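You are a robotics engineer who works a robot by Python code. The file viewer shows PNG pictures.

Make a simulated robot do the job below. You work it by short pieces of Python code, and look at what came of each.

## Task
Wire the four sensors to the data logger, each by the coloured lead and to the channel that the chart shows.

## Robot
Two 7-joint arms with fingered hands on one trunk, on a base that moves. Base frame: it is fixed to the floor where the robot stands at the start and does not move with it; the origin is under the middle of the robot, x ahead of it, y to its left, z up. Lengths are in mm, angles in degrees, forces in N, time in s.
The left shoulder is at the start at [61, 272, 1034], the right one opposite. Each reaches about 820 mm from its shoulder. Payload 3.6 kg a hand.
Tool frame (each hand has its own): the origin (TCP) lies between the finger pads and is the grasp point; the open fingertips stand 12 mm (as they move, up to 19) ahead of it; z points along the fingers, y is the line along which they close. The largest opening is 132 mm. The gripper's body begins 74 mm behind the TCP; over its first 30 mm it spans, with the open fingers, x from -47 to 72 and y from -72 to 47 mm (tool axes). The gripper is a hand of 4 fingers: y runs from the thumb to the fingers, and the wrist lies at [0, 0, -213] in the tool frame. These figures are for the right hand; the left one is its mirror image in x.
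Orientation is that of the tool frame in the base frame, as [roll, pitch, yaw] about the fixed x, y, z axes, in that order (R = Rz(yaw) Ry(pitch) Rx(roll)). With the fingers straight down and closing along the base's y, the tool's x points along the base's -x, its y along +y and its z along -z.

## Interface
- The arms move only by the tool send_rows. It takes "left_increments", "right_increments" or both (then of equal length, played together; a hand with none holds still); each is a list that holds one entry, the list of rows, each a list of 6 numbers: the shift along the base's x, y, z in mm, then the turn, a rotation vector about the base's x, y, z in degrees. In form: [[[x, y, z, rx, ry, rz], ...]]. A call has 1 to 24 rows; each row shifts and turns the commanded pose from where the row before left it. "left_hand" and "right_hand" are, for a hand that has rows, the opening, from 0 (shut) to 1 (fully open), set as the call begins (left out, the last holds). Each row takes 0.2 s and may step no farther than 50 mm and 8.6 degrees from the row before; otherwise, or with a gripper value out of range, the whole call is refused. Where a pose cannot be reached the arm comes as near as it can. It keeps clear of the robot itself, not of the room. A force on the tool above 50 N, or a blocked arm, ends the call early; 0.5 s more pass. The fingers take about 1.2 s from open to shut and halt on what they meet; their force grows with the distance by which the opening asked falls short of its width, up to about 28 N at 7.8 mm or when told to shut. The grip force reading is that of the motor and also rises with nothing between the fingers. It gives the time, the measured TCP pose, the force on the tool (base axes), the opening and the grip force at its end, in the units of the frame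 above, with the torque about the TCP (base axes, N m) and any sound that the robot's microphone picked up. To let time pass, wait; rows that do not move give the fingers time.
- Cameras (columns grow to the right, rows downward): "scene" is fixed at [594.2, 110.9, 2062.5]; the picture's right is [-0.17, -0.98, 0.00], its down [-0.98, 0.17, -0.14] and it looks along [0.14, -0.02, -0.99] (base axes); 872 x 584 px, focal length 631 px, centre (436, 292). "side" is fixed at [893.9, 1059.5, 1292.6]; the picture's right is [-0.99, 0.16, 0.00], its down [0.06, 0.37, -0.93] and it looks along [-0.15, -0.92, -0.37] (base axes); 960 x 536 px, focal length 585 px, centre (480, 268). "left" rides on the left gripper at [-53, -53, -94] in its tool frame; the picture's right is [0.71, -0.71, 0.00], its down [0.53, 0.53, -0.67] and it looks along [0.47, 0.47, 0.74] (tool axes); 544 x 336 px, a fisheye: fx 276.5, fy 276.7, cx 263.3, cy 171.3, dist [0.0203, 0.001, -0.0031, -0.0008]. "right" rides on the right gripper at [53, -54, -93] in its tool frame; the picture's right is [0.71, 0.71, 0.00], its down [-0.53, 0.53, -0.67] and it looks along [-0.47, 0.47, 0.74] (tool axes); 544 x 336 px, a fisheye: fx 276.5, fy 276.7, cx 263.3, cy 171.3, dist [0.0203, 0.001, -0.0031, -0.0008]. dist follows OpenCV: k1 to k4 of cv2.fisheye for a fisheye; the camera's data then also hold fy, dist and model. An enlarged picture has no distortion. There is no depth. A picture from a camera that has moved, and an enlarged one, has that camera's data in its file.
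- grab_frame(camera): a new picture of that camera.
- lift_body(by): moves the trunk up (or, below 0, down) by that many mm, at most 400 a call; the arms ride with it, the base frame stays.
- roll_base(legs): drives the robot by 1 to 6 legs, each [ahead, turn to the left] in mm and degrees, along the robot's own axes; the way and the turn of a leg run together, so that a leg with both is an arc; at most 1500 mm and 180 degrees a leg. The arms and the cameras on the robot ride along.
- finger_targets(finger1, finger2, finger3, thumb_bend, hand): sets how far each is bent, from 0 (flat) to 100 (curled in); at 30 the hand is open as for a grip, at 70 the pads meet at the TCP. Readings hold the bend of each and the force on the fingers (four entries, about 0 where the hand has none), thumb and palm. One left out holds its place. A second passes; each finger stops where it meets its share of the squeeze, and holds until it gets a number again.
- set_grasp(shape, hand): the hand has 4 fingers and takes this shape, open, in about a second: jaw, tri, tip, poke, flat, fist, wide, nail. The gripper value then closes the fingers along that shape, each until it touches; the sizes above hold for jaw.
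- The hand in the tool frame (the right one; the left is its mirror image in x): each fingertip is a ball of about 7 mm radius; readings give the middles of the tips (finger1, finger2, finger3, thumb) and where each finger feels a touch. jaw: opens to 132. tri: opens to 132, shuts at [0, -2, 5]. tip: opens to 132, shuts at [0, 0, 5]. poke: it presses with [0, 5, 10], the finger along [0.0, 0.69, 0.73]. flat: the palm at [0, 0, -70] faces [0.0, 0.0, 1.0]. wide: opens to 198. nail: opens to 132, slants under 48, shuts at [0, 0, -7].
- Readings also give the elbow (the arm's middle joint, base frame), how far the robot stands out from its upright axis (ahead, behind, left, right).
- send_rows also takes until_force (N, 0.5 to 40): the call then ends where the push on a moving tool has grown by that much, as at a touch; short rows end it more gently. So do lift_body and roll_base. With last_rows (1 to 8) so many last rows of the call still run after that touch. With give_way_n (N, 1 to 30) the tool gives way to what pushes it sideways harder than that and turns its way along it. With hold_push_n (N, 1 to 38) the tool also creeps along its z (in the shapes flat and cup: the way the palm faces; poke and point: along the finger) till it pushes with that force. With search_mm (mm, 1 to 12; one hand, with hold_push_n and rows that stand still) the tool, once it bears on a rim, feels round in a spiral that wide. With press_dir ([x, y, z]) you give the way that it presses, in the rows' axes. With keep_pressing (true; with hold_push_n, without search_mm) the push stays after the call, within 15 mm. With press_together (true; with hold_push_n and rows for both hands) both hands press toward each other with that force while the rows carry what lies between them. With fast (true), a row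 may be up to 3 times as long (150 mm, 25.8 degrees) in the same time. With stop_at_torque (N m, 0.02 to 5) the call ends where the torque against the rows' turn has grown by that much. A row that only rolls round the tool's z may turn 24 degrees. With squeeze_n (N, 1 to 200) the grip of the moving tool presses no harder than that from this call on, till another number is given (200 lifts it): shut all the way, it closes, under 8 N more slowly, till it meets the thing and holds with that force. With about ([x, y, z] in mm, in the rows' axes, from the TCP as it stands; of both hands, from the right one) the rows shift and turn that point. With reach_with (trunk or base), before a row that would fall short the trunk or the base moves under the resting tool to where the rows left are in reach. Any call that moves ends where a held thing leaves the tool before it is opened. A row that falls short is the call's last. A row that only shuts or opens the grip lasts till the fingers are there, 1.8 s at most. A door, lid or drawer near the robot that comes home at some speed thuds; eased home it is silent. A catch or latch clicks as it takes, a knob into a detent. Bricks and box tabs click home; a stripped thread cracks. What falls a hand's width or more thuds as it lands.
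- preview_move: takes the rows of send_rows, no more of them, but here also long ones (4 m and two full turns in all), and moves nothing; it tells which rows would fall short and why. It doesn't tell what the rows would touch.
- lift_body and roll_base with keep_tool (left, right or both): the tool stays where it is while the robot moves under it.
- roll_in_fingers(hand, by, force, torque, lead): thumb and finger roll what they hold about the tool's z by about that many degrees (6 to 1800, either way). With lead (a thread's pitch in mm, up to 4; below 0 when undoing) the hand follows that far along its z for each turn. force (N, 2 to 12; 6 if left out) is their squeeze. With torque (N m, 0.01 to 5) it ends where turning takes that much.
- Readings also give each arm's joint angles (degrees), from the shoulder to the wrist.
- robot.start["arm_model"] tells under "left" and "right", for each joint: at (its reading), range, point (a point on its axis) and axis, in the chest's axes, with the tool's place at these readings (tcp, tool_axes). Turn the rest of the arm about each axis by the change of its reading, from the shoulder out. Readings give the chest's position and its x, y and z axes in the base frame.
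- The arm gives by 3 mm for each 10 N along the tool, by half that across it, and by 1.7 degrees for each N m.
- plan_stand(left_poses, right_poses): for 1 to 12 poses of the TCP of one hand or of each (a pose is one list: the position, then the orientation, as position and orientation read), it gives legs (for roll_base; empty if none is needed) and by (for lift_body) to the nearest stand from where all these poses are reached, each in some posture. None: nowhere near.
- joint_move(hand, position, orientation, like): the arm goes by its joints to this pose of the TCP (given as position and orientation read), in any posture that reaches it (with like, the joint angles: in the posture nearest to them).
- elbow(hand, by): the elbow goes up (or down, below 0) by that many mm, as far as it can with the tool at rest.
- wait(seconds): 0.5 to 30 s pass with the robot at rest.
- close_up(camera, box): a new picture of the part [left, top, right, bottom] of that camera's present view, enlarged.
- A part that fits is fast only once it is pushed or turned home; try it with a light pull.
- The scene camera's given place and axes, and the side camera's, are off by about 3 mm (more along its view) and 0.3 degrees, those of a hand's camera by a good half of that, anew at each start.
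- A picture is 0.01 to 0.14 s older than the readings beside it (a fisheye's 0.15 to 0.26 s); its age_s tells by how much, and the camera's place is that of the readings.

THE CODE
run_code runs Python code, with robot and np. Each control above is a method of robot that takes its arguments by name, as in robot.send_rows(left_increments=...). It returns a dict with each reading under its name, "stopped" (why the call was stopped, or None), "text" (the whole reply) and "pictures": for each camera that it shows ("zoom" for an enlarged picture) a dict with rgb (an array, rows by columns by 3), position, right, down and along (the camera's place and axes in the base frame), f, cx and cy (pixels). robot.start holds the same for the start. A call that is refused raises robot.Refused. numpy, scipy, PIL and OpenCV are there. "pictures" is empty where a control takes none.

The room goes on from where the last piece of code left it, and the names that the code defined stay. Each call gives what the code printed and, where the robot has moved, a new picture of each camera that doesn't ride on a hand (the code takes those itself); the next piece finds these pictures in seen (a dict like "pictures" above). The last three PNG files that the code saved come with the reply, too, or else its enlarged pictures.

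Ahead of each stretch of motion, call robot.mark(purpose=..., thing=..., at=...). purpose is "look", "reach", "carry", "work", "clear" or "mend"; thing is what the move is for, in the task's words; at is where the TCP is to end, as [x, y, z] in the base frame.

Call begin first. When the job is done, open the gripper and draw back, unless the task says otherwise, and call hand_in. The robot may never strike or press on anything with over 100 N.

Request:
begin()

```text
The code runs in /workdir/runs/start0.
time_s: 0.0
left_position: [535.7, 206.6, 1165.1]
left_orientation: [-180.0, 0.0, -180.0]
left_contact_force: [-1.0, 0.5, 1.9]
left_torque: [-0.03, -0.01, -0.04]
left_opening: 131.8
left_grasp_force: 0.0
left_shape: jaw
left_bend: [30.0, 30.0, 30.0, 30.0]
left_finger forces: [0.1, 0.1, 0.1, 0.0, 0.0, 0.1]
left_fingertips: [[-72.9, -0.6, 5.2], [0.2, 73.2, 5.8], [72.9, -1.0, 5.1], [0.1, -73.8, 4.7]]
left_joint angles: [137.1, 38.4, -105.5, 34.3, -49.6, 115.2, -65.3]
left_elbow: [297.5, 292.1, 1240.4]
right_position: [386.9, -159.3, 1108.2]
right_orientation: [-179.9, -0.1, -180.0]
right_contact_force: [0.0, -0.8, -0.1]
right_torque: [-0.04, -0.02, 0.0]
right_opening: 131.7
right_grasp_force: 0.2
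right_shape: jaw
right_bend: [30.0, 30.0, 30.0, 30.0]
right_finger forces: [0.1, 0.1, 0.0, 0.1, 0.0, 0.1]
right_fingertips: [[72.1, 0.1, 5.4], [0.1, 72.0, 5.1], [-71.9, -0.5, 5.5], [0.4, -73.4, 5.0]]
right_joint angles: [118.7, 55.8, -58.3, 94.1, 123.2, -115.2, -13.6]
right_elbow: [301.8, -401.9, 1182.9]
trunk travel left (down, up): [-280.0, 396.0]
robot x, y, heading: [-0.6, -0.9, -0.1]
stands out: [616.0, 250.0, 367.0, 471.0]
chest position: [24.8, -0.5, 1003.5]
chest axes: [[0.9937, 0.0, -0.1121], [0.0, 1.0, 0.0], [0.1121, 0.0, 0.9937]]
at 0 s; pictures: scene, side
```

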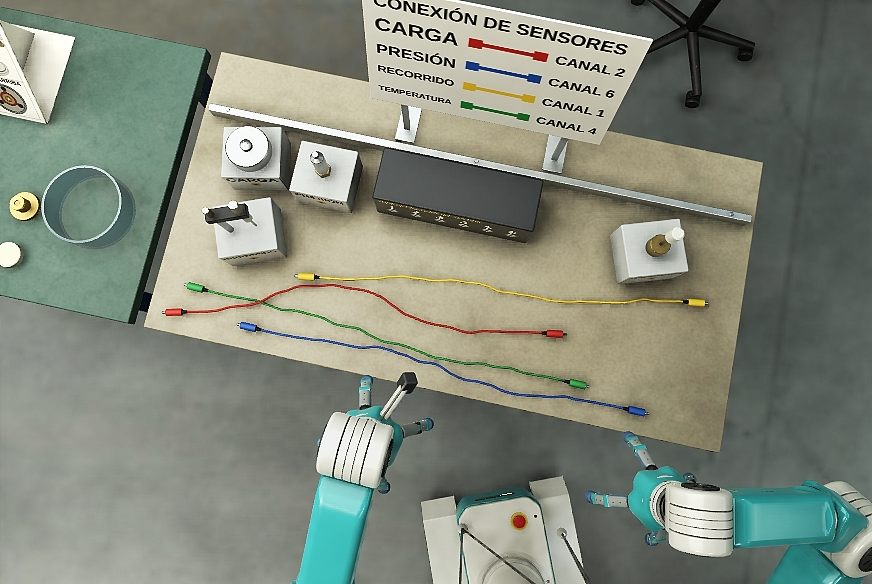

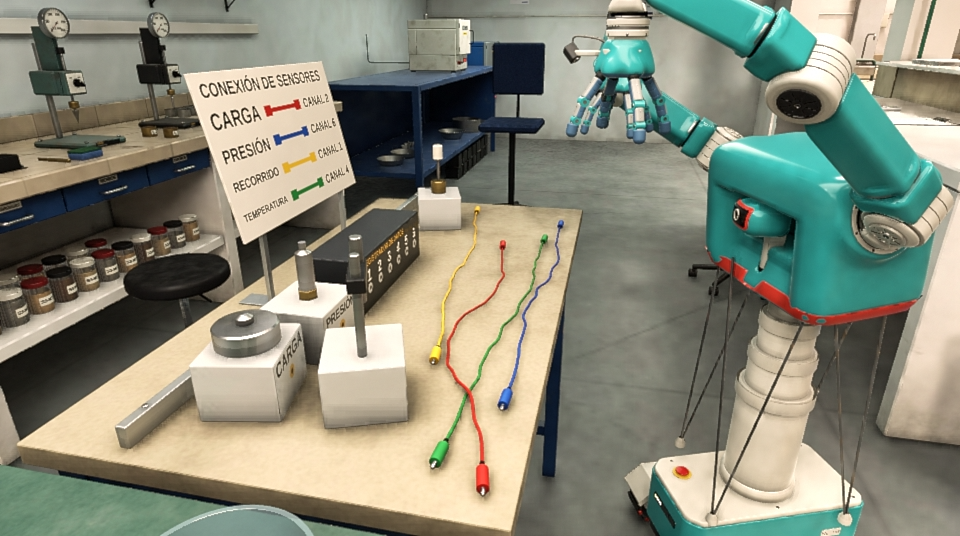

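```python
from PIL import Image
import numpy as np, cv2, json
print(robot.start.keys())
for k,v in robot.start['pictures'].items(): print(k,{a:b for a,b in v.items() if a!='rgb'})
print(robot.start['arm_model'])
def zoom(cam,box,name):
    r=robot.close_up(camera=cam,box=box)
    p=r['pictures']['zoom']
    Image.fromarray(p['rgb']).save(name+'.png')
    print(name,p['rgb'].shape,{a:b for a,b in p.items() if a!='rgb'})
    return p
z1=zoom('scene',[200,110,380,280],'z1')
z2=zoom('scene',[360,130,560,260],'z2')
z3=zoom('scene',[590,200,740,320],'z3')
```

```text
dict_keys(['stopped', 'text', 'time_s', 'left_position', 'left_orientation', 'left_contact_force', 'left_torque', 'left_opening', 'left_grasp_force', 'left_shape', 'left_bend', 'left_finger forces', 'left_fingertips', 'left_joint angles', 'left_elbow', 'right_position', 'right_orientation', 'right_contact_force', 'right_torque', 'right_opening', 'right_grasp_force', 'right_shape', 'right_bend', 'right_finger forces', 'right_fingertips', 'right_joint angles', 'right_elbow', 'trunk travel left (down, up)', 'robot x, y, heading', 'stands out', 'chest position', 'chest axes', 'pictures', 'arm_model'])
scene {'position': array([ 594.2,  110.9, 2062.5]), 'right': array([-0.1728, -0.985 ,  0.    ]), 'down': array([-0.9754,  0.1711, -0.1387]), 'along': array([ 0.1366, -0.024 , -0.9903]), 'f': 630.9, 'cx': 436.0, 'cy': 292.0, 'age_s': 0.041}
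right {'position': array([ 334.1, -211.5, 1202.3]), 'right': array([-0.707 ,  0.7072,  0.0008]), 'down': array([0.5268, 0.5258, 0.668 ]), 'along': array([ 0.4719,  0.4726, -0.7443]), 'f': 276.5, 'cx': 263.3, 'cy': 171.3, 'fy': 276.7, 'dist': array([ 0.0203,  0.001 , -0.0031, -0.0008]), 'model': 'fisheye', 'age_s': 0.206}
left {'position': array([ 588.5,  153.3, 1257.1]), 'right': array([-7.054e-01, -7.087e-01,  6.000e-04]), 'down': array([-0.5273,  0.5254,  0.6677]), 'along': array([-0.4735,  0.4708, -0.7444]), 'f': 276.5, 'cx': 263.3, 'cy': 171.3, 'fy': 276.7, 'dist': array([ 0.0203,  0.001 , -0.0031, -0.0008]), 'model': 'fisheye', 'age_s': 0.234}
side {'position': array([ 893.9, 1059.5, 1292.6]), 'right': array([-0.9867,  0.1625,  0.    ]), 'down': array([ 0.0607,  0.3686, -0.9276]), 'along': array([-0.1507, -0.9153, -0.3736]), 'f': 585.0, 'cx': 480.0, 'cy': 268.0, 'age_s': 0.032}
{'left': {'at': [137.06, 38.39, -105.5, 34.32, -49.57, 115.24, -65.27], 'range': [[-66.0, 170.0], [-23.0, 147.0], [-147.0, 147.0], [2.0, 144.0], [-164.0, 164.0], [-115.0, 115.0], [-172.0, 172.0]], 'point': [[18.8, 214.6, 1.4], [32.5, 272.3, 34.7], [91.8, 285.8, 105.8], [243.0, 291.5, 266.0], [313.8, 280.3, 330.8], [464.2, 206.4, 432.1], [470.5, 206.3, 377.5]], 'axis': [[0.0003, -0.9553, -0.2955], [-0.7327, -0.2013, 0.65], [-0.6343, -0.1438, -0.7596], [0.6403, 0.4529, -0.6204], [-0.7682, 0.3774, -0.5173], [0.4151, 0.9086, 0.0464], [-0.1134, 0.0011, 0.9936]], 'slides': [False, False, False, False, False, False, False], 'tcp': [488.4, 206.2, 220.6], 'tool_axes': [[-0.9936, -0.0006, -0.1134], [-0.0005, 1.0, -0.0011], [0.1134, -0.0011, -0.9936]]}, 'right': {'at': [118.71, 55.79, -58.31, 94.13, 123.19, -115.22, -13.6], 'range': [[-66.0, 170.0], [-23.0, 147.0], [-147.0, 147.0], [2.0, 144.0], [-164.0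, 164.0], [-115.0, 115.0], [-172.0, 172.0]], 'point': [[18.8, -214.6, 1.4], [36.4, -273.8, 29.9], [100.5, -319.2, 80.8], [256.3, -400.5, 213.7], [291.7, -331.7, 271.8], [323.6, -159.5, 359.3], [329.7, -159.5, 304.7]], 'axis': [[-0.0003, -0.9553, 0.2955], [0.4813, -0.2592, -0.8374], [0.6849, -0.4851, 0.5437], [-0.6969, -0.2182, 0.6832], [0.1629, 0.8795, 0.4471], [0.966, -0.2344, 0.1092], [0.1123, -0.0001, -0.9937]], 'slides': [False, False, False, False, False, False, False], 'tcp': [347.5, -159.5, 147.8], 'tool_axes': [[-0.9937, -0.0007, -0.1123], [-0.0007, 1.0, -0.0002], [0.1123, -0.0001, -0.9937]]}}
z1 (584, 872, 3) {'position': array([ 594.2,  110.9, 2062.5]), 'right': array([-0.1728, -0.985 ,  0.    ]), 'down': array([-0.9754,  0.1711, -0.1387]), 'along': array([ 0.1366, -0.024 , -0.9903]), 'f': 2167.4, 'cx': 937.6, 'cy': 625.2, 'age_s': 0.041}
z2 (584, 872, 3) {'position': array([ 594.2,  110.9, 2062.5]), 'right': array([-0.1728, -0.985 ,  0.    ]), 'down': array([-0.9754,  0.1711, -0.1387]), 'along': array([ 0.1366, -0.024 , -0.9903]), 'f': 2750.9, 'cx': 331.4, 'cy': 714.9, 'age_s': 0.041}
z3 (584, 872, 3) {'position': array([ 594.2,  110.9, 2062.5]), 'right': array([-0.1728, -0.985 ,  0.    ]), 'down': array([-0.9754,  0.1711, -0.1387]), 'along': array([ 0.1366, -0.024 , -0.9903]), 'f': 3070.5, 'cx': -678.5, 'cy': 447.7, 'age_s': 0.041}
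at 0 s; pictures: z1.png, z2.png, z3.png
```

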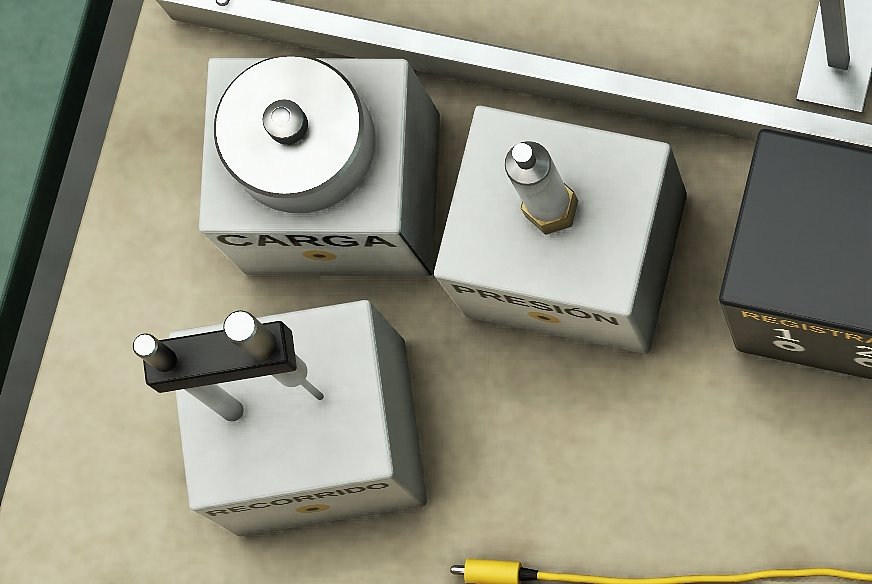

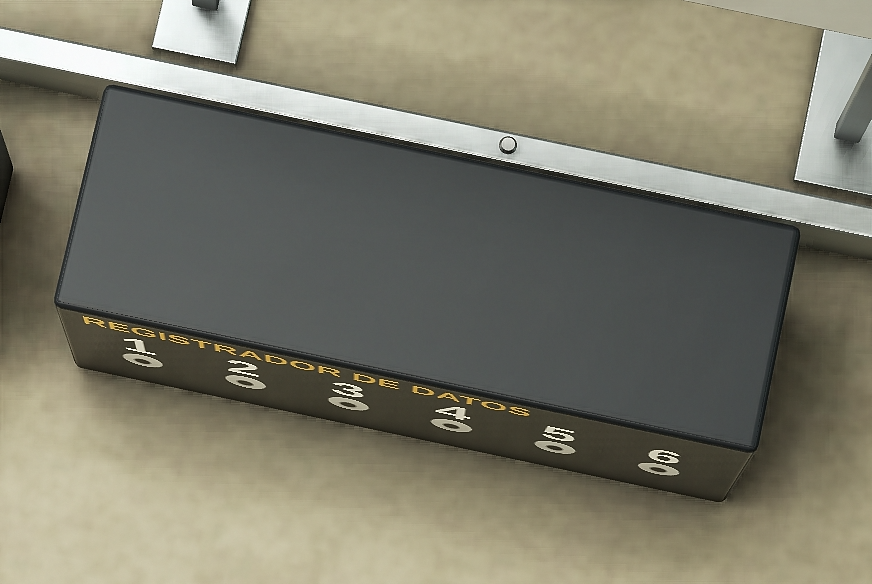

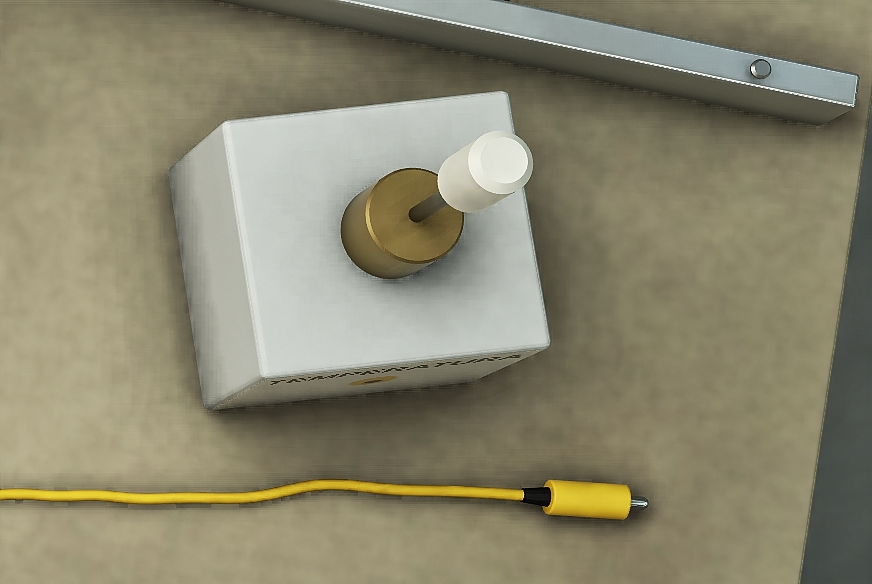

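```python
z4=zoom('side',[170,220,430,440],'z4')
z5=zoom('side',[400,330,560,510],'z5')
z6=zoom('scene',[350,0,660,160],'z6')
```

```text
z4 (536, 960, 3) {'position': array([ 893.9, 1059.5, 1292.6]), 'right': array([-0.9867,  0.1625,  0.    ]), 'down': array([ 0.0607,  0.3686, -0.9276]), 'along': array([-0.1507, -0.9153, -0.3736]), 'f': 1425.4, 'cx': 918.5, 'cy': 116.9, 'age_s': 0.032}
z5 (536, 960, 3) {'position': array([ 893.9, 1059.5, 1292.6]), 'right': array([-0.9867,  0.1625,  0.    ]), 'down': array([ 0.0607,  0.3686, -0.9276]), 'along': array([-0.1507, -0.9153, -0.3736]), 'f': 1742.1, 'cx': 480.0, 'cy': -184.6, 'age_s': 0.032}
z6 (584, 872, 3) {'position': array([ 594.2,  110.9, 2062.5]), 'right': array([-0.1728, -0.985 ,  0.    ]), 'down': array([-0.9754,  0.1711, -0.1387]), 'along': array([ 0.1366, -0.024 , -0.9903]), 'f': 1774.7, 'cx': 241.9, 'cy': 821.4, 'age_s': 0.041}
at 0 s; pictures: z4.png, z5.png, z6.png
```

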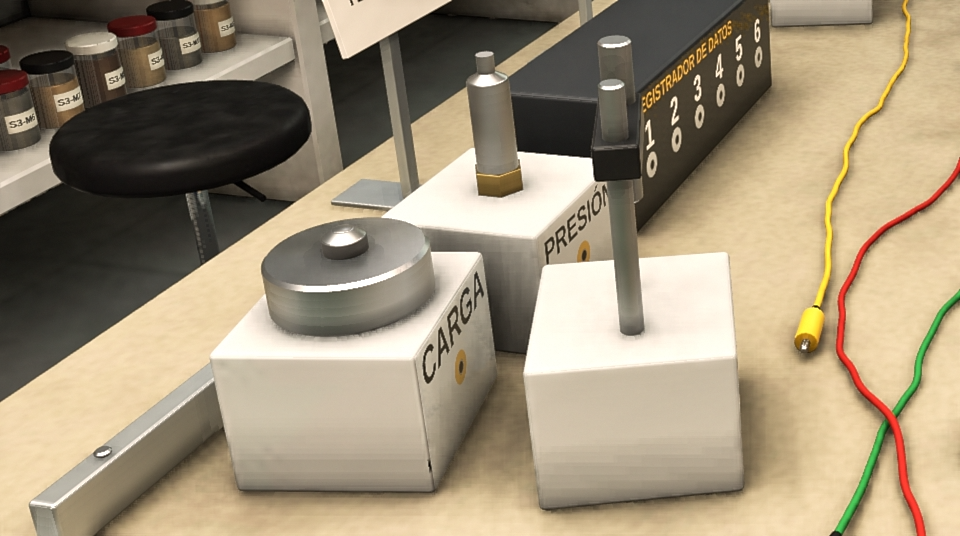

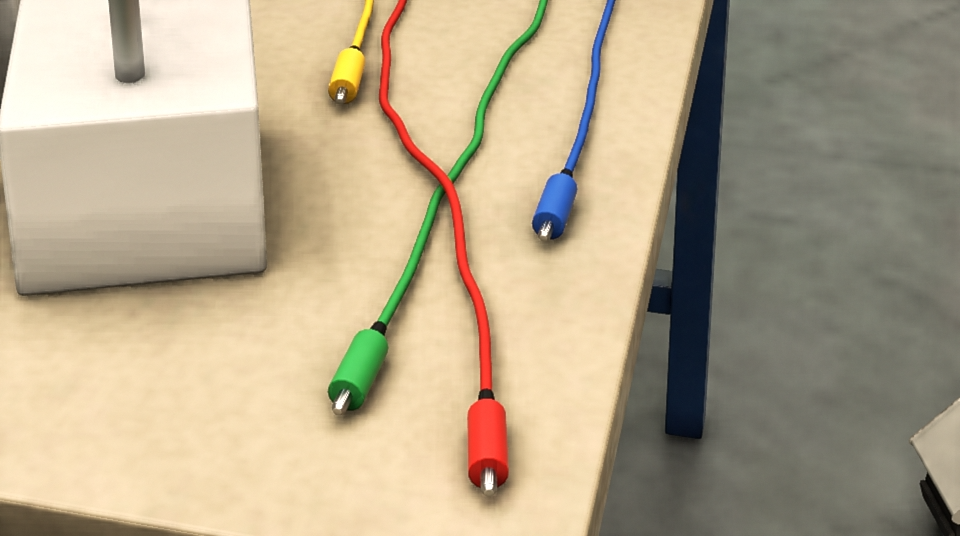

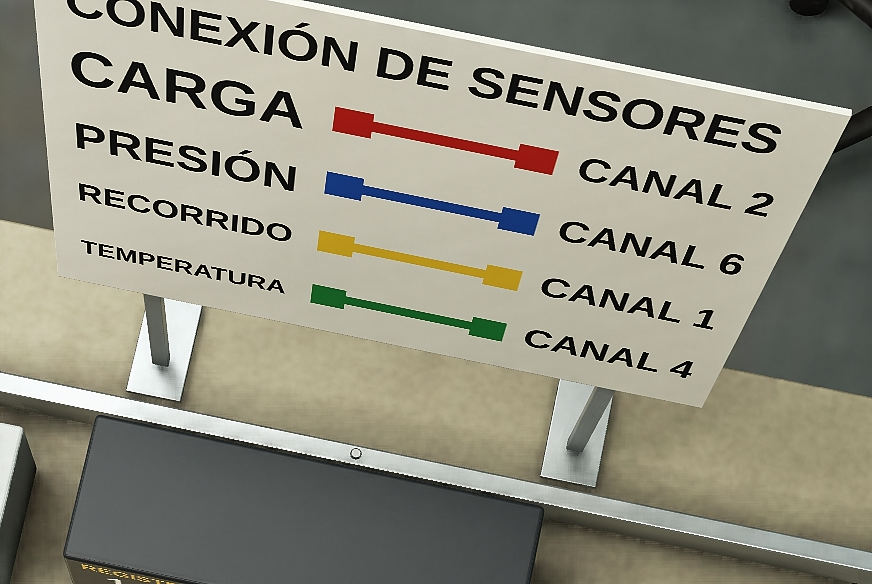

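```python
z7=zoom('side',[400,130,580,270],'z7')
for c in ['left','right']:
    Image.fromarray(robot.start['pictures'][c]['rgb']).resize((1088,672)).save(c+'.png')
```

```text
z7 (536, 960, 3) {'position': array([ 893.9, 1059.5, 1292.6]), 'right': array([-0.9867,  0.1625,  0.    ]), 'down': array([ 0.0607,  0.3686, -0.9276]), 'along': array([-0.1507, -0.9153, -0.3736]), 'f': 2239.9, 'cx': 441.7, 'cy': 528.3, 'age_s': 0.032}
at 0 s; pictures: z7.png, left.png, right.png
```

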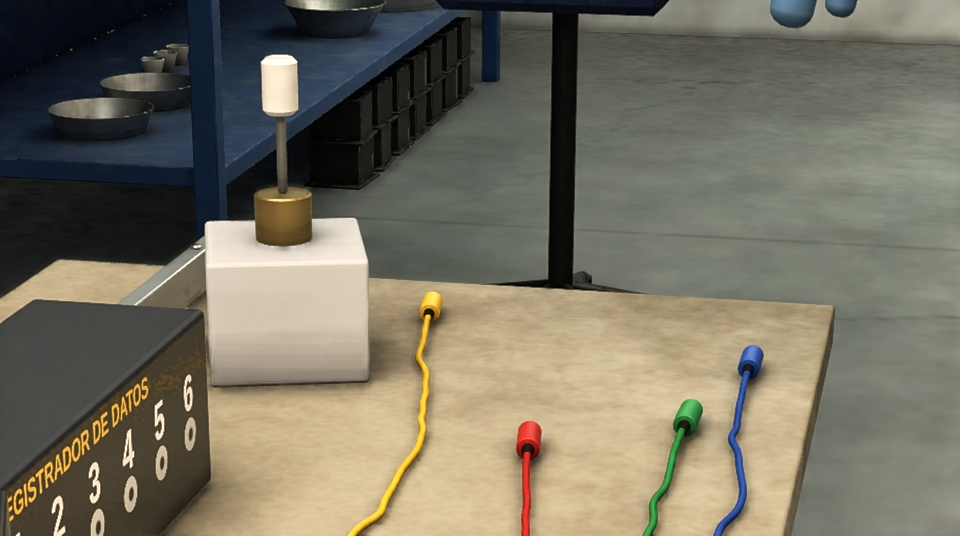

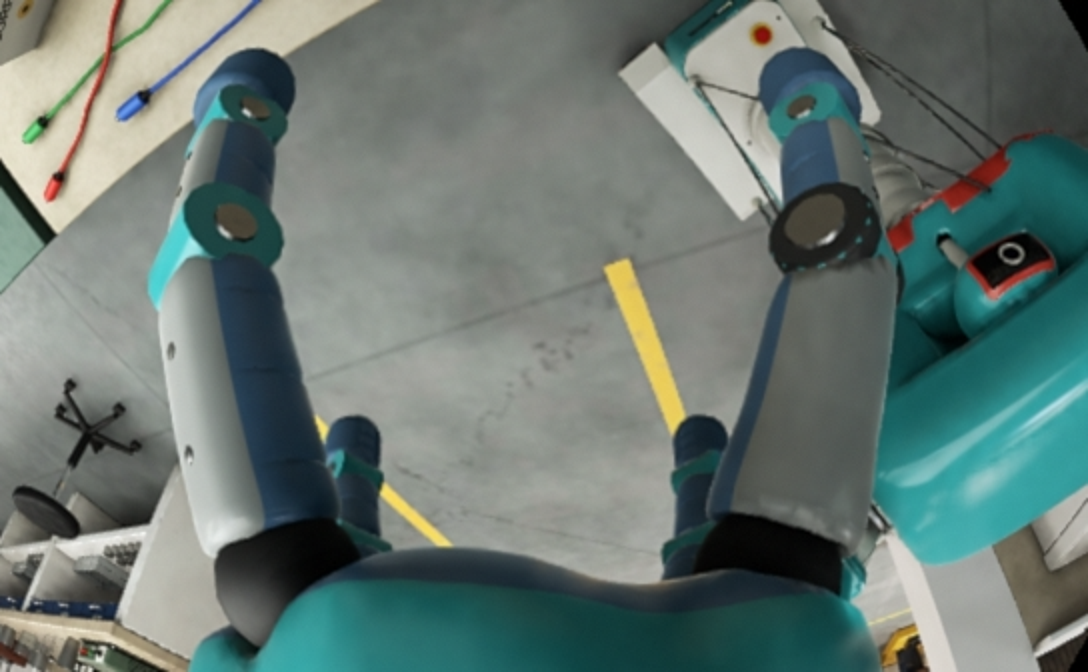

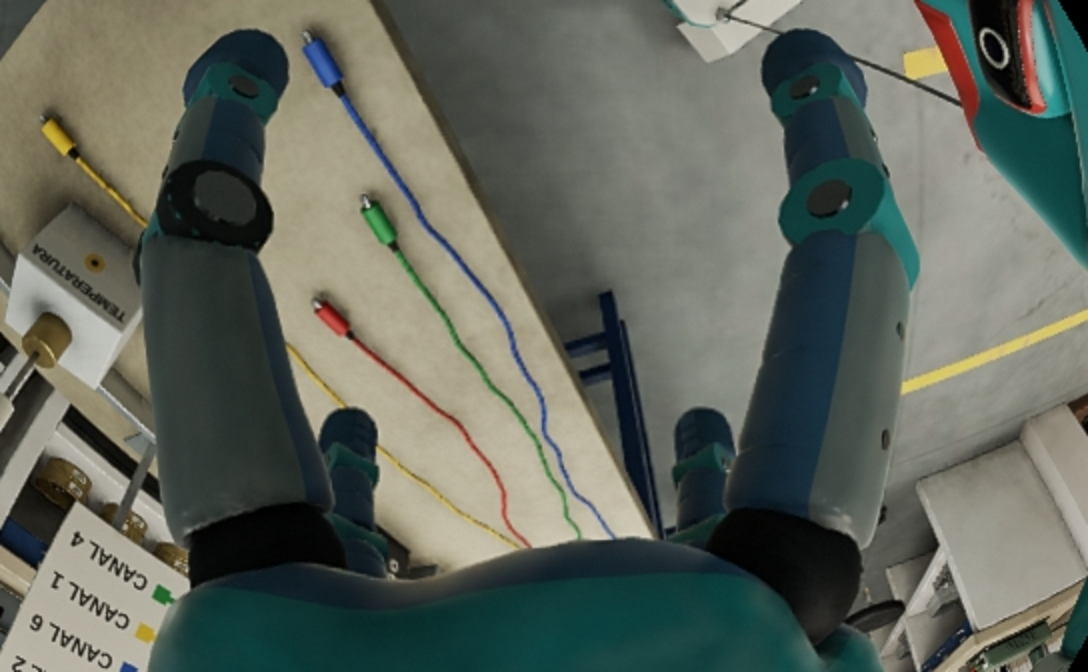

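```python
def ray(p,u,v):
    if p.get('model')=='fisheye':
        K=np.array([[p['f'],0,p['cx']],[0,p['fy'],p['cy']],[0,0,1.]])
        q=cv2.fisheye.undistortPoints(np.array([[[u,v]]],float),K,np.array(p['dist'],float))[0,0]
        x,y=q
    else:
        x=(u-p['cx'])/p['f']; y=(v-p['cy'])/p['f']
    d=np.array(p['along'])+x*np.array(p['right'])+y*np.array(p['down'])
    return np.array(p['position'],float), d/np.linalg.norm(d)
def proj(p,X):
    X=np.atleast_2d(np.array(X,float))-np.array(p['position'])
    c=np.stack([X@np.array(p['right']),X@np.array(p['down']),X@np.array(p['along'])],1)
    if p.get('model')=='fisheye':
        r=np.hypot(c[:,0],c[:,1]); th=np.arctan2(r,c[:,2]); k=p['dist']
        td=th*(1+k[0]*th**2+k[1]*th**4+k[2]*th**6+k[3]*th**8)
        o=np.stack([p['cx']+p['f']*td*c[:,0]/r,p['cy']+p['fy']*td*c[:,1]/r],1)
    else:
        o=np.stack([p['cx']+p['f']*c[:,0]/c[:,2],p['cy']+p['f']*c[:,1]/c[:,2]],1)
    return o if len(o)>1 else o[0]
def tri(*obs):
    A=np.zeros((3,3));b=np.zeros(3);R=[]
    for p,u,v in obs:
        o,d=ray(p,u,v);M=np.eye(3)-np.outer(d,d);A+=M;b+=M@o;R.append((o,M))
    X=np.linalg.solve(A,b)
    return X.round(1),[round(float(np.linalg.norm(M@(X-o))),1) for o,M in R]
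def onz(p,u,v,z):
    o,d=ray(p,u,v);return (o+d*(z-o[2])/d[2]).round(1)
S=robot.start['pictures']['scene'];D=robot.start['pictures']['side']
np.set_printoptions(suppress=True,precision=2,linewidth=150)
print('table near right',tri((S,720,451),(z7,833,307)))
print('table far right',tri((S,762,162),(z7,60,261)))
print('table far left',tri((S,222,52),(D,19,441)))
print('carga top FL',tri((z1,201,231),(z4,415,363)))
print('carga top BL',tri((z1,209,59),(z4,213,357)))
print('carga top FR',tri((z1,400,233),(z4,481,255)))
print('carga bot FL',tri((z1,246,275),(z4,433,490)))
print('carga sock',tri((z1,319,255.5),(z4,461,367)))
print('pres sock',tri((z1,544,317.5),(z4,584,256)))
print('pres top FL',tri((z1,435,276),(z4,535,238)))
print('rec top FL',tri((z1,191,509),(z4,735,359)))
print('rec top FR',tri((z1,392,476),(z4,728,254)))
print('rec top BR',tri((z1,368,300),(z4,544,266)))
print('rec bot FL',tri((z1,239,536),(z4,742,488)))
print('ch1',tri((z2,142,360),(z4,652,164)))
print('ch2',tri((z2,245,381),(z4,677,139)))
print('ch3',tri((z2,348,403),(z4,700,116)))
print('ch4',tri((z2,451,425),(z4,721,95)))
print('ch5',tri((z2,555,447),(z4,740,76)))
print('ch6',tri((z2,659,469),(z4,758,58)))
print('temp top FL',tri((z3,261,376),(z7,367,262)))
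print('temp top FR',tri((z3,549,346),(z7,357,219)))
print('temp top BL',tri((z3,226,121),(z7,207,265)))
print('temp top BR',tri((z3,507,92),(z7,205,221)))
print('temp bot FL',tri((z3,207,409),(z7,368,380)))
```

```text
table near right (array([ 374.7, -391.7,  849.3]), [1.9, 1.9])
table far right (array([ 909.5, -607. ,  848.2]), [1.7, 1.7])
table far left (array([1327.4,  427.7,  853.4]), [2.6, 2.6])
carga top FL (array([1034.2,  439.8,  928.1]), [1.8, 1.8])
carga top BL (array([1129.5,  422.6,  930.5]), [1.8, 1.8])
carga top FR (array([1014.9,  333.3,  929.6]), [2.7, 2.7])
carga bot FL (array([1033.8,  439.1,  854. ]), [3.2, 3.2])
carga sock (array([1023.2,  387. ,  892.2]), [2.4, 2.4])
pres sock (array([966.4, 268.4, 891.6]), [2.4, 2.4])
pres top FL (array([987.4, 317.9, 930.1]), [2.5, 2.5])
rec top FL (array([882.7, 463.6, 929.7]), [2.1, 2.1])
rec top FR (array([881.7, 355.6, 930.7]), [2.1, 2.1])
rec top BR (array([979.8, 355.1, 931.3]), [2.3, 2.3])
rec bot FL (array([882.2, 462.2, 854.1]), [2.7, 2.7])
ch1 (array([926.9, 136.9, 892.3]), [2.5, 2.5])
ch2 (array([909.6,  94.1, 892.2]), [2.3, 2.3])
ch3 (array([892.2,  51.4, 892.1]), [2.3, 2.3])
ch4 (array([874.9,   8.8, 891.7]), [2.4, 2.4])
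ch5 (array([857.9, -34.3, 890.8]), [2.7, 2.7])
ch6 (array([840.7, -77.3, 890.2]), [2.8, 2.8])
temp top FL (array([ 719.1, -267.7,  929.7]), [2.7, 2.7])
temp top FR (array([ 711.5, -376.4,  929.5]), [2.6, 2.6])
temp top BL (array([ 816.8, -275.5,  929.9]), [2.6, 2.6])
temp top BR (array([ 810.2, -382.7,  930.3]), [3.4, 3.4])
temp bot FL (array([ 718.7, -269.4,  852.9]), [3.3, 3.3])
at 0 s; pictures: none, as the robot has not moved
```

```python
h1=zoom('side',[540,0,700,150],'h1')
h2=zoom('scene',[150,270,295,340],'h2')
h3=zoom('scene',[520,310,665,425],'h3')
```

```text
h1 (536, 960, 3) {'position': array([ 893.9, 1059.5, 1292.6]), 'right': array([-0.99,  0.16,  0.  ]), 'down': array([ 0.06,  0.37, -0.93]), 'along': array([-0.15, -0.92, -0.37]), 'f': 2090.6, 'cx': -20.3, 'cy': 957.7, 'age_s': 0.032}
h2 (584, 872, 3) {'position': array([ 594.2,  110.9, 2062.5]), 'right': array([-0.17, -0.98,  0.  ]), 'down': array([-0.98,  0.17, -0.14]), 'along': array([ 0.14, -0.02, -0.99]), 'f': 3794.3, 'cx': 1719.9, 'cy': 213.8, 'age_s': 0.041}
h3 (584, 872, 3) {'position': array([ 594.2,  110.9, 2062.5]), 'right': array([-0.17, -0.98,  0.  ]), 'down': array([-0.98,  0.17, -0.14]), 'along': array([ 0.14, -0.02, -0.99]), 'f': 3204.0, 'cx': -358.7, 'cy': -91.4, 'age_s': 0.041}
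at 0 s; pictures: h1.png, h2.png, h3.png
```

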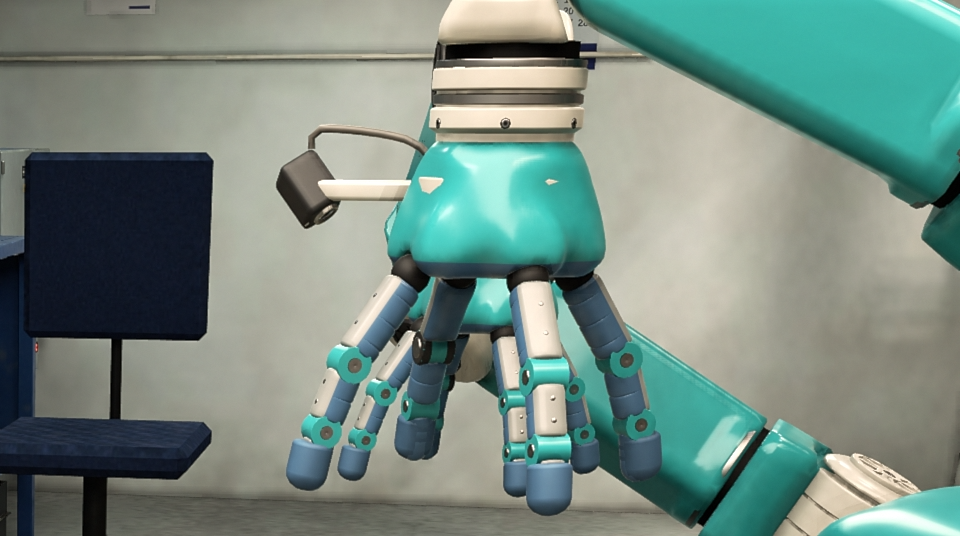

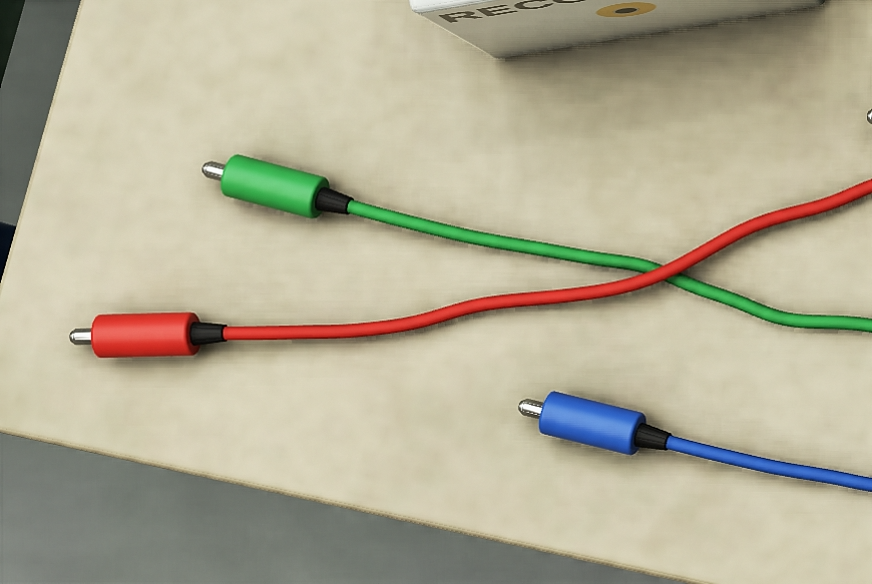

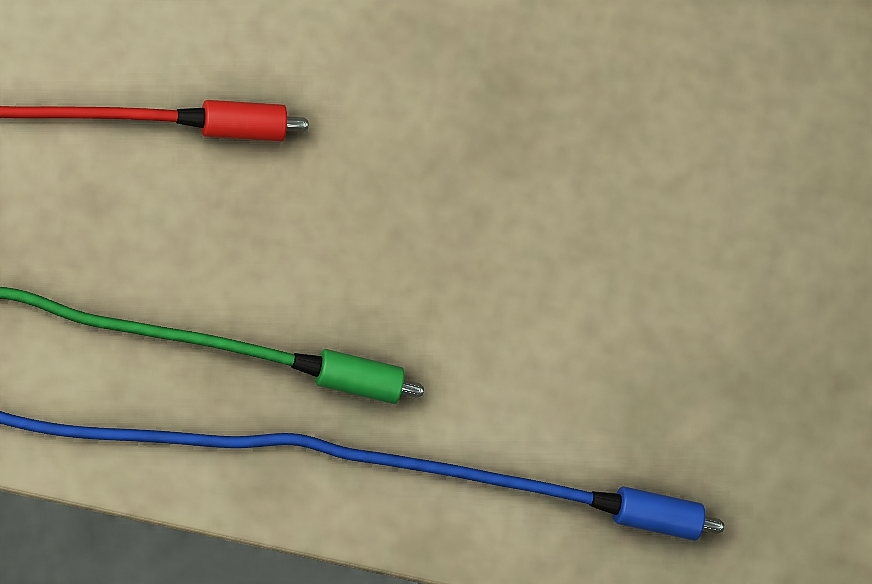

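```python
ZT=851.0
pl={'greenL':(h2,(202,168),(226,173),(322,197)),'redL':(h2,(69,337),(93,336),(195,334)),'blueL':(h2,(519,406),(544,411),(639,434)),
'yelL':(z1,(450,569),(466,571),(519,573)),
'redR':(h3,(309,124),(286,123),(205,118)),'greenR':(h3,(424,391),(402,385),(322,367)),'blueR':(h3,(724,527),(703,522),(620,505)),'yelR':(z3,(648,504),(629,502),(548,497))}
P0={}
a=np.array([374.7,-391.7]);b=onz(S,146,327,ZT)[:2]
v=(b-a)/np.linalg.norm(b-a);u=np.array([v[1],-v[0]])
print('u',u,np.degrees(np.arctan2(u[1],u[0])),'edge',a@u,'v range',a@v,b@v)
U=np.array([*u,0]);V=np.array([*v,0]);Z=np.array([0,0,1.])
def uv(X): return np.array([np.dot(X[:2],u),np.dot(X[:2],v)]).round(1)
for k,(p,t,f,r) in pl.items():
    T,F,R_=[onz(p,*q,ZT+7) for q in (t,f,r)]
    d=(F-R_);L=np.linalg.norm(d)
    P0[k]=((F+R_)/2,d/L)
    print(k,'mid',(F+R_)/2,'uv',uv((F+R_)/2),'len',round(L,1),'pin',np.linalg.norm(T-F).round(1),'hd',np.degrees(np.arctan2(d[1],d[0])).round(1))
print('dia',np.linalg.norm(onz(h2,145,313,858)-onz(h2,145,357,858)),'pin dia',np.linalg.norm(onz(h2,84,329,858)-onz(h2,84,345,858)),'cable',np.linalg.norm(onz(h2,260,326,853)-onz(h2,260,340,853)))
for n,X in dict(carga=[1023.2,387],pres=[966.4,268.4],rec=[882,409],temp=[715,-322],ch1=[926.9,136.9],ch6=[840.7,-77.3]).items(): print(n,uv(np.array(X)))
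print('rail',tri((z3,857,76),(z7,205,238)),onz(S,210,106,876),onz(S,751,219,876),tri((z1,223,0),(z4,103,452)))
print('chart bottom',tri((z6,59,276),(z4,344,58)),'chart top R',tri((z6,851,112),(D,322,61)),'chart bottom R',tri((z6,702,407),(D,355,183)))
print('carga button',tri((z1,281,116),(z4,345,232)),'pres top',tri((z1,522,152),(z4,484,55)),'rec post',tri((z1,144,345),(z4,611,84)),'rec probe',tri((z1,238,326),(z4,615,40)),'temp top',tri((z3,504,160),(z7,280,57)))
print('logger top FL',onz(z2,56,303,930),tri((z2,755,451),(z7,203,312)),tri((z2,798,230),(z7,35,300)))
for k in ['left','right']:
    print(k, robot.start[k+'_joint angles'])
```

```text
u [ 0.93 -0.37] -21.90922297205486 edge 493.79555760342015 v range -223.5954545403985 891.5441645208202
greenL mid [849.7 537.1 858. ] uv [587.9 815.4] len 32.1 pin 8.0 hd 66.1
redL mid [808.8  583.85 858.  ] uv [532.5 843.5] len 32.5 pin 7.7 hd 81.1
blueL mid [756.35 446.9  858.  ] uv [535.  696.8] len 31.4 pin 8.2 hd 66.5
yelL mid [833.45 323.35 858.  ] uv [652.6 611. ] len 30.0 pin 9.1 hd 77.9
redR mid [ 641.85 -128.25  858.  ] uv [643.3 120.5] len 30.5 pin 8.6 hd -103.4
greenR mid [ 541.1  -152.05  858.  ] uv [558.8  60.8] len 30.2 pin 8.4 hd -112.6
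blueR mid [ 472.65 -250.95  858.  ] uv [532.2 -56.5] len 31.0 pin 7.8 hd -111.4
yelR mid [ 653.45 -407.95  858.  ] uv [ 758.5 -134.7] len 32.0 pin 7.5 hd -103.6
dia 14.190489773083844 pin dia 5.135172830587132 cable 4.53982378512647
carga [804.9 740.8]
pres [796.5 609.6]
rec [665.7 708.6]
temp [783.5 -32. ]
ch1 [808.9 472.9]
ch6 [808.8 242. ]
rail (array([ 802.1, -543.9,  877.3]), [3.1, 3.1]) [1201.6  458.8  876. ] [ 792.9 -541.4  876. ] (array([1186.7,  423.5,  883.2]), [2.8, 2.8])
chart bottom (array([1116.3,  139.7,  981.5]), [3.7, 3.7]) chart top R (array([1008. , -269.4, 1236.8]), [1.0, 1.0]) chart bottom R (array([ 958.3, -250.3,  980. ]), [2.8, 2.8])
carga button (array([1072.5,  378.1,  970.6]), [1.5, 1.5]) pres top (array([1013.5,  250. , 1016.7]), [2.2, 2.2]) rec post (array([ 931.6,  434.5, 1062.4]), [2.0, 2.0]) rec probe (array([ 931. ,  387.8, 1067.9]), [1.8, 1.8]) temp top (array([ 764.4, -325.8, 1046. ]), [2.3, 2.3])
logger top FL [944.6 168.1 930. ] (array([ 829.1, -108.4,  949.2]), [2.9, 2.9]) (array([ 918.6, -144.3,  949.8]), [2.7, 2.7])
left [137.1, 38.4, -105.5, 34.3, -49.6, 115.2, -65.3]
right [118.7, 55.8, -58.3, 94.1, 123.2, -115.2, -13.6]
at 0 s; pictures: none, as the robot has not moved
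```

```python
def onplane(p,u_,v_,n,c):
    o,d=ray(p,u_,v_);n=np.array(n,float);return (o+d*(c-o@n)/(d@n)).round(1)
T0=np.array(robot.start['left_position'])
for n,q in dict(base=(410,268),pip=(350,363),dip=(322,431),tip=(309,466),end=(306,489),base2=(577,276),pip2=(622,358),dip2=(638,424),tip2=(640,457)).items():
    print(n,onplane(h1,*q,[0,1,0],206.6)-T0)
for n,q in dict(cam1=(276,180),cam2=(308,228),cam3=(312,124),cam4=(337,205)).items():
    print(n,onplane(h1,*q,[0,1,0],150)-T0)
for n,q in dict(chestTopFront=(708,160),chestBotFront=(712,245),head=(735,213),rodtop=(722,272),rodtop2=(790,315),coltop=(760,320),colmid=(738,390)).items():
    print(n,[onplane(D,*q,[0,1,0],y) for y in (-100,0,100)])
print('base front',onz(S,500,490,250),onz(S,425,502,50),onz(S,560,478,50), 'rod feet',tri((S,463,532),(D,712,518)),tri((S,561,531),(D,681,442)))
print('table leg',onplane(D,548,476,[0,0,1],0),uv(onplane(D,548,476,[0,0,1],0)))
b1=zoom('side',[620,100,960,536],'b1')
```

```text
base [40.5  0.  70.1]
pip [63.3  0.  33.1]
dip [73.6  0.   5.9]
tip [78.3  0.  -8.3]
end [ 79.1   0.  -17.8]
base2 [-31.9   0.   66.2]
pip2 [-55.7   0.   33.1]
dip2 [-66.3   0.    5.7]
tip2 [-68.9   0.   -8.1]
cam1 [ 81.5 -56.6 102.3]
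cam2 [ 66.3 -56.6  83. ]
cam3 [ 67.1 -56.6 124.3]
cam4 [ 54.  -56.6  92.2]
chestTopFront [array([ 205.2, -100. , 1037.6]), array([ 264.6,    0. , 1059.6]), array([ 324. ,  100. , 1081.6])]
chestBotFront [array([ 164.5, -100. ,  840.9]), array([227.4,   0. , 879.8]), array([290.3, 100. , 918.8])]
head [array([ 120.3, -100. ,  914.9]), array([187.1,   0. , 947.4]), array([253.8, 100. , 980. ])]
rodtop [array([ 128.1, -100. ,  771.6]), array([194.1,   0. , 816.5]), array([260.2, 100. , 861.5])]
rodtop2 [array([ -75.8, -100. ,  642.8]), array([  7.8,   0. , 698.8]), array([ 91.5, 100. , 754.8])]
coltop [array([   4.1, -100. ,  635.5]), array([ 80.8,   0. , 692.2]), array([157.6, 100. , 748.9])]
colmid [array([  27.1, -100. ,  435.1]), array([101.9,   0. , 509.1]), array([176.6, 100. , 583. ])]
base front [266.3 -12.2 250. ] [234.9 208.2  50. ] [ 233.3 -215.3   50. ] rod feet (array([176.1, 106.1, 231.9]), [6.8, 6.8]) (array([ 126.8, -159.4,  236.7]), [0.3, 0.3])
table leg [ 445.9 -346.9    0. ] [ 543.1 -155.5]
b1 (536, 960, 3) {'position': array([ 893.9, 1059.5, 1292.6]), 'right': array([-0.99,  0.16,  0.  ]), 'down': array([ 0.06,  0.37, -0.93]), 'along': array([-0.15, -0.92, -0.37]), 'f': 719.2, 'cx': 369.9, 'cy': 206.5, 'age_s': 0.032}
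at 0 s; pictures: b1.png
```

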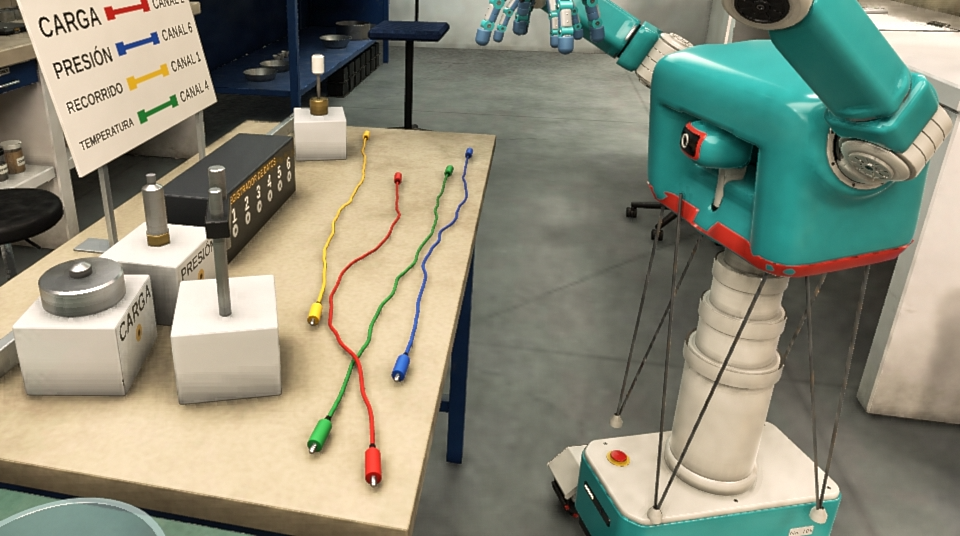

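```python
from scipy.spatial.transform import Rotation as Rot
from scipy.optimize import least_squares
AM=robot.start['arm_model']
def fk(hand,q):
    m=AM[hand];R=np.eye(3);t=np.zeros(3);pts=[]
    for i in range(7):
        ax=np.array(m['axis'][i]);ax=ax/np.linalg.norm(ax);p=np.array(m['point'][i])
        pts.append(R@p+t)
        Ri=Rot.from_rotvec(ax*np.radians(q[i]-m['at'][i])).as_matrix()
        t=t+R@(p-Ri@p);R=R@Ri
    return R@np.array(m['tcp'])+t,R@np.array(m['tool_axes']).T,np.array(pts)
def hd(phi): return np.array([np.cos(np.radians(phi)),np.sin(np.radians(phi)),0])
def Rtool(hand,phi,th=10,cam=180):
    # cam: bearing of the hand camera from the plug's forward direction (180 rear, -90 right, 90 left)
    c=np.array([1,-1,0.])/2**.5 if hand=='right' else np.array([-1,-1,0.])/2**.5
    zt=np.array([0,0,1.]);cw=hd(phi+cam);zw=-Z
    A=np.stack([c,np.cross(zt,c),zt],1);B=np.stack([cw,np.cross(zw,cw),zw],1)
    R=B@A.T
    return Rot.from_rotvec(-np.cross(Z,hd(phi))*np.radians(th)).as_matrix()@R
def rpy(R): return Rot.from_matrix(R).as_euler('xyz',degrees=True)
print(Rtool('right',0,10)[:,2], rpy(Rtool('right',45,0)),rpy(Rtool('left',135,0)))
CP0=np.array(robot.start['chest position']);CA0=np.array(robot.start['chest axes']).T
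def chest(bu,bv,head,lift):
    Rb=Rot.from_euler('z',head,degrees=True).as_matrix()
    return bu*U+bv*V+Rb@CP0+Z*lift,Rb@CA0
def ik(hand,p,R,ch,q0):
    cp,cR=ch;pl_=cR.T@(p-cp);Rl=cR.T@R
    rg=np.array(AM[hand]['range']);mid=rg.mean(1);hw=(rg[:,1]-rg[:,0])/2
    def f(q):
        a,b,_=fk(hand,q)
        return np.r_[a-pl_,200*Rot.from_matrix(b@Rl.T).as_rotvec(),1.5*((q-mid)/hw)**4,0.002*(q-q0)]
    s=least_squares(f,np.clip(q0,rg[:,0]+1,rg[:,1]-1),bounds=(rg[:,0],rg[:,1]),max_nfev=60)
    return s.x,np.linalg.norm(s.fun[:6]),np.min(np.minimum(s.x-rg[:,0],rg[:,1]-s.x))
PH=-21.9
def ang(d): return np.degrees(np.arctan2(d[1],d[0]))
SO=dict(ch1=(np.array([926.9,136.9,891]),PH),ch2=(np.array([909.6,94.1,891]),PH),ch4=(np.array([874.9,8.8,891]),PH),ch6=(np.array([840.7,-77.3,891]),PH),
 carga=(np.array([1023.2,387,891]),-10.3),pres=(np.array([966.4,268.4,891]),-22),rec=(np.array([837,409,891]),0),temp=(np.array([715,-322,891]),-4))
jobs=[('right','yelR','ch1',180),('right','redR','ch2',180),('right','greenR','temp',180),('right','blueR','ch6',180),
('left','redL','carga',-90),('left','greenL','ch4',180),('left','blueL','pres',180),('left','yelL','rec',180)]
def evalstand(ch,jobs,verbose=True):
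    out=[]
    for h,pn,sn,cam in jobs:
        q0=np.array(AM[h]['at'])
        m,d=P0[pn];p=m-16*d+Z*10
        q1,e1,m1=ik(h,p,Rtool(h,ang(d),10,cam),ch,q0)
        s,ph=SO[sn];q2,e2,m2=ik(h,s-32*hd(ph)+Z*10,Rtool(h,ph,10,cam),ch,q1)
        if verbose: print(pn,q1.round(0),round(e1),round(m1),'|',sn,q2.round(0),round(e2),round(m2),'elb',(ch[0]+ch[1]@fk(h,q2)[2][3]).round(0))
        out+= [(e1,m1),(e2,m2)]
    return np.array(out)
for st in [(270,400,PH,150),(270,400,PH,300)]:
    print(st);evalstand(chest(*st),jobs)
```

```text
[ 0.17  0.   -0.98] [180.   0. 180.] [180.   0. 180.]
(270, 400, -21.9, 150)
yelR [ 70.  82. -80.  88.  85. -72.  61.] 0 43 | ch1 [101.   9. -88.  65.  88. -74.  32.] 0 32 elb [ 669.  -43. 1174.]
redR [ 86.  65. -93. 128.  77. -78. 119.] 0 16 | ch2 [100.  18. -89.  76.  87. -73.  34.] 0 41 elb [ 661.  -91. 1181.]
greenR [ 62.  80. -75. 144.  70. -86. 126.] 0 0 | temp [ 64.  87. -68. 101.  91. -65. -33.] 0 43 elb [ 366. -325. 1184.]
blueR [ -4.  97. -12. 140.  71. -78.  97.] 0 4 | ch6 [ 85.  49. -80. 101.  78. -77.  27.] 0 38 elb [ 567. -244. 1161.]
redL [  16.   99.  -32.  140. -106.   78.   23.] 0 4 | carga [  74.   73.  -74.  106. -100.   74.  -72.] 0 38 elb [ 837.  657. 1169.]
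greenL [  62.   93.  -77.  136. -107.   75.  -75.] 0 8 | ch4 [ 103.   11.  -91.   67.  -89.   72. -147.] 0 25 elb [ 815.  314. 1185.]
blueL [ 125.   48. -147.  144. -110.   40.  -26.] 11 0 | pres [  96.   58.  -97.  108.  -96.   64. -154.] 0 18 elb [ 868.  560. 1219.]
yelL [ 94.  52. -98. 118. -94.  75. -40.] 0 26 | rec [ 131.   61. -147.  144. -115.   41.  -99.] 2 0 elb [ 817.  566. 1349.]
(270, 400, -21.9, 300)
yelR [ 51.  66. -71.  72.  74. -62.  59.] 0 53 | ch1 [ 81.  -2. -85.  47.  70. -68.  25.] 0 21 elb [ 650.   -8. 1207.]
redR [ 59.  53. -86. 112.  55. -77. 114.] 0 32 | ch2 [ 79.   8. -86.  61.  67. -69.  29.] 0 31 elb [ 645.  -65. 1207.]
greenR [ 41.  66. -76. 126.  46. -80. 121.] 0 18 | temp [ 48.  73. -67.  89.  78. -54. -34.] 0 55 elb [ 389. -317. 1243.]
blueR [ 21.  83. -62. 125.  47. -66. 104.] 0 19 | ch6 [ 70.  39. -82.  89.  62. -67.  25.] 0 48 elb [ 565. -221. 1212.]
redL [  39.   83.  -81.  124. -129.   63.   32.] 0 20 | carga [  66.   62.  -86.   93. -112.   57.  -69.] 0 51 elb [ 846.  626. 1254.]
greenL [  49.   77.  -86.  119. -127.   65.  -70.] 0 25 | ch4 [  87.   -0.  -97.   50.  -99.   62. -152.] 0 20 elb [ 783.  296. 1231.]
blueL [  59.   59.  -99.  129. -134.   76.  -42.] 0 15 | pres [  85.   46. -108.   95. -109.   49. -149.] 0 23 elb [ 875.  520. 1290.]
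yelL [  74.   41.  -99.  103. -112.   70.  -41.] 0 41 | rec [  61.   66.  -94.  131. -137.   69. -113.] 0 13 elb [ 827.  658. 1245.]
at 0 s; pictures: none, as the robot has not moved
```

```python
def show(r,hands=('left','right'),keys=('position','orientation','contact_force','torque','opening','grasp_force','joint angles')):
    print('t',r['time_s'],'stopped',r['stopped'])
    for h in hands:
        print(' ',h,'; '.join(f"{k} {r[h+'_'+k]}" for k in keys if h+'_'+k in r))
G=260*U+400*V
robot.mark(purpose='reach',thing='yellow lead',at=[660,-390,960])
r=robot.lift_body(by=270,keep_tool='both')
print(r['text'])
```

```text
time_s: 4.6
left_position: [535.5, 205.6, 1164.8]
left_orientation: [179.9, 0.0, -180.0]
left_contact_force: [-0.4, 0.1, 0.0]
left_torque: [-0.03, 0.0, 0.02]
left_opening: 131.8
left_grasp_force: 0.1
left_shape: jaw
left_bend: [30.0, 30.0, 30.0, 30.0]
left_finger forces: [0.0, 0.0, 0.1, 0.0, 0.0, 0.1]
left_fingertips: [[-72.9, -0.6, 5.2], [0.2, 73.2, 5.8], [72.9, -1.0, 5.1], [0.1, -73.8, 4.7]]
left_joint angles: [113.8, 47.4, -111.1, 77.0, -55.3, 75.1, -49.7]
left_elbow: [304.6, 370.8, 1434.1]
right_position: [387.3, -158.9, 1107.0]
right_orientation: [-179.9, -0.2, -179.9]
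right_contact_force: [-0.8, 0.5, 0.3]
right_torque: [0.0, -0.03, 0.02]
right_opening: 131.7
right_grasp_force: 0.0
right_shape: jaw
right_bend: [30.0, 30.0, 30.0, 30.0]
right_finger forces: [0.0, 0.0, 0.0, 0.0, 0.0, 0.1]
right_fingertips: [[72.1, 0.1, 5.4], [0.1, 72.0, 5.1], [-71.9, -0.5, 5.5], [0.4, -73.4, 5.0]]
right_joint angles: [86.6, 54.3, -73.1, 116.4, 97.2, -87.5, -10.2]
right_elbow: [304.9, -438.5, 1331.7]
trunk travel left (down, up): [-550.0, 126.0]
robot x, y, heading: [-0.6, -0.9, -0.1]
stands out: [616.0, 250.0, 450.0, 500.0]
chest position: [1.5, 0.3, 1269.8]
chest axes: [[1.0, 0.0, -0.0053], [0.0, 1.0, 0.0], [0.0053, 0.0, 1.0]]
at 5 s; pictures: scene, side
```

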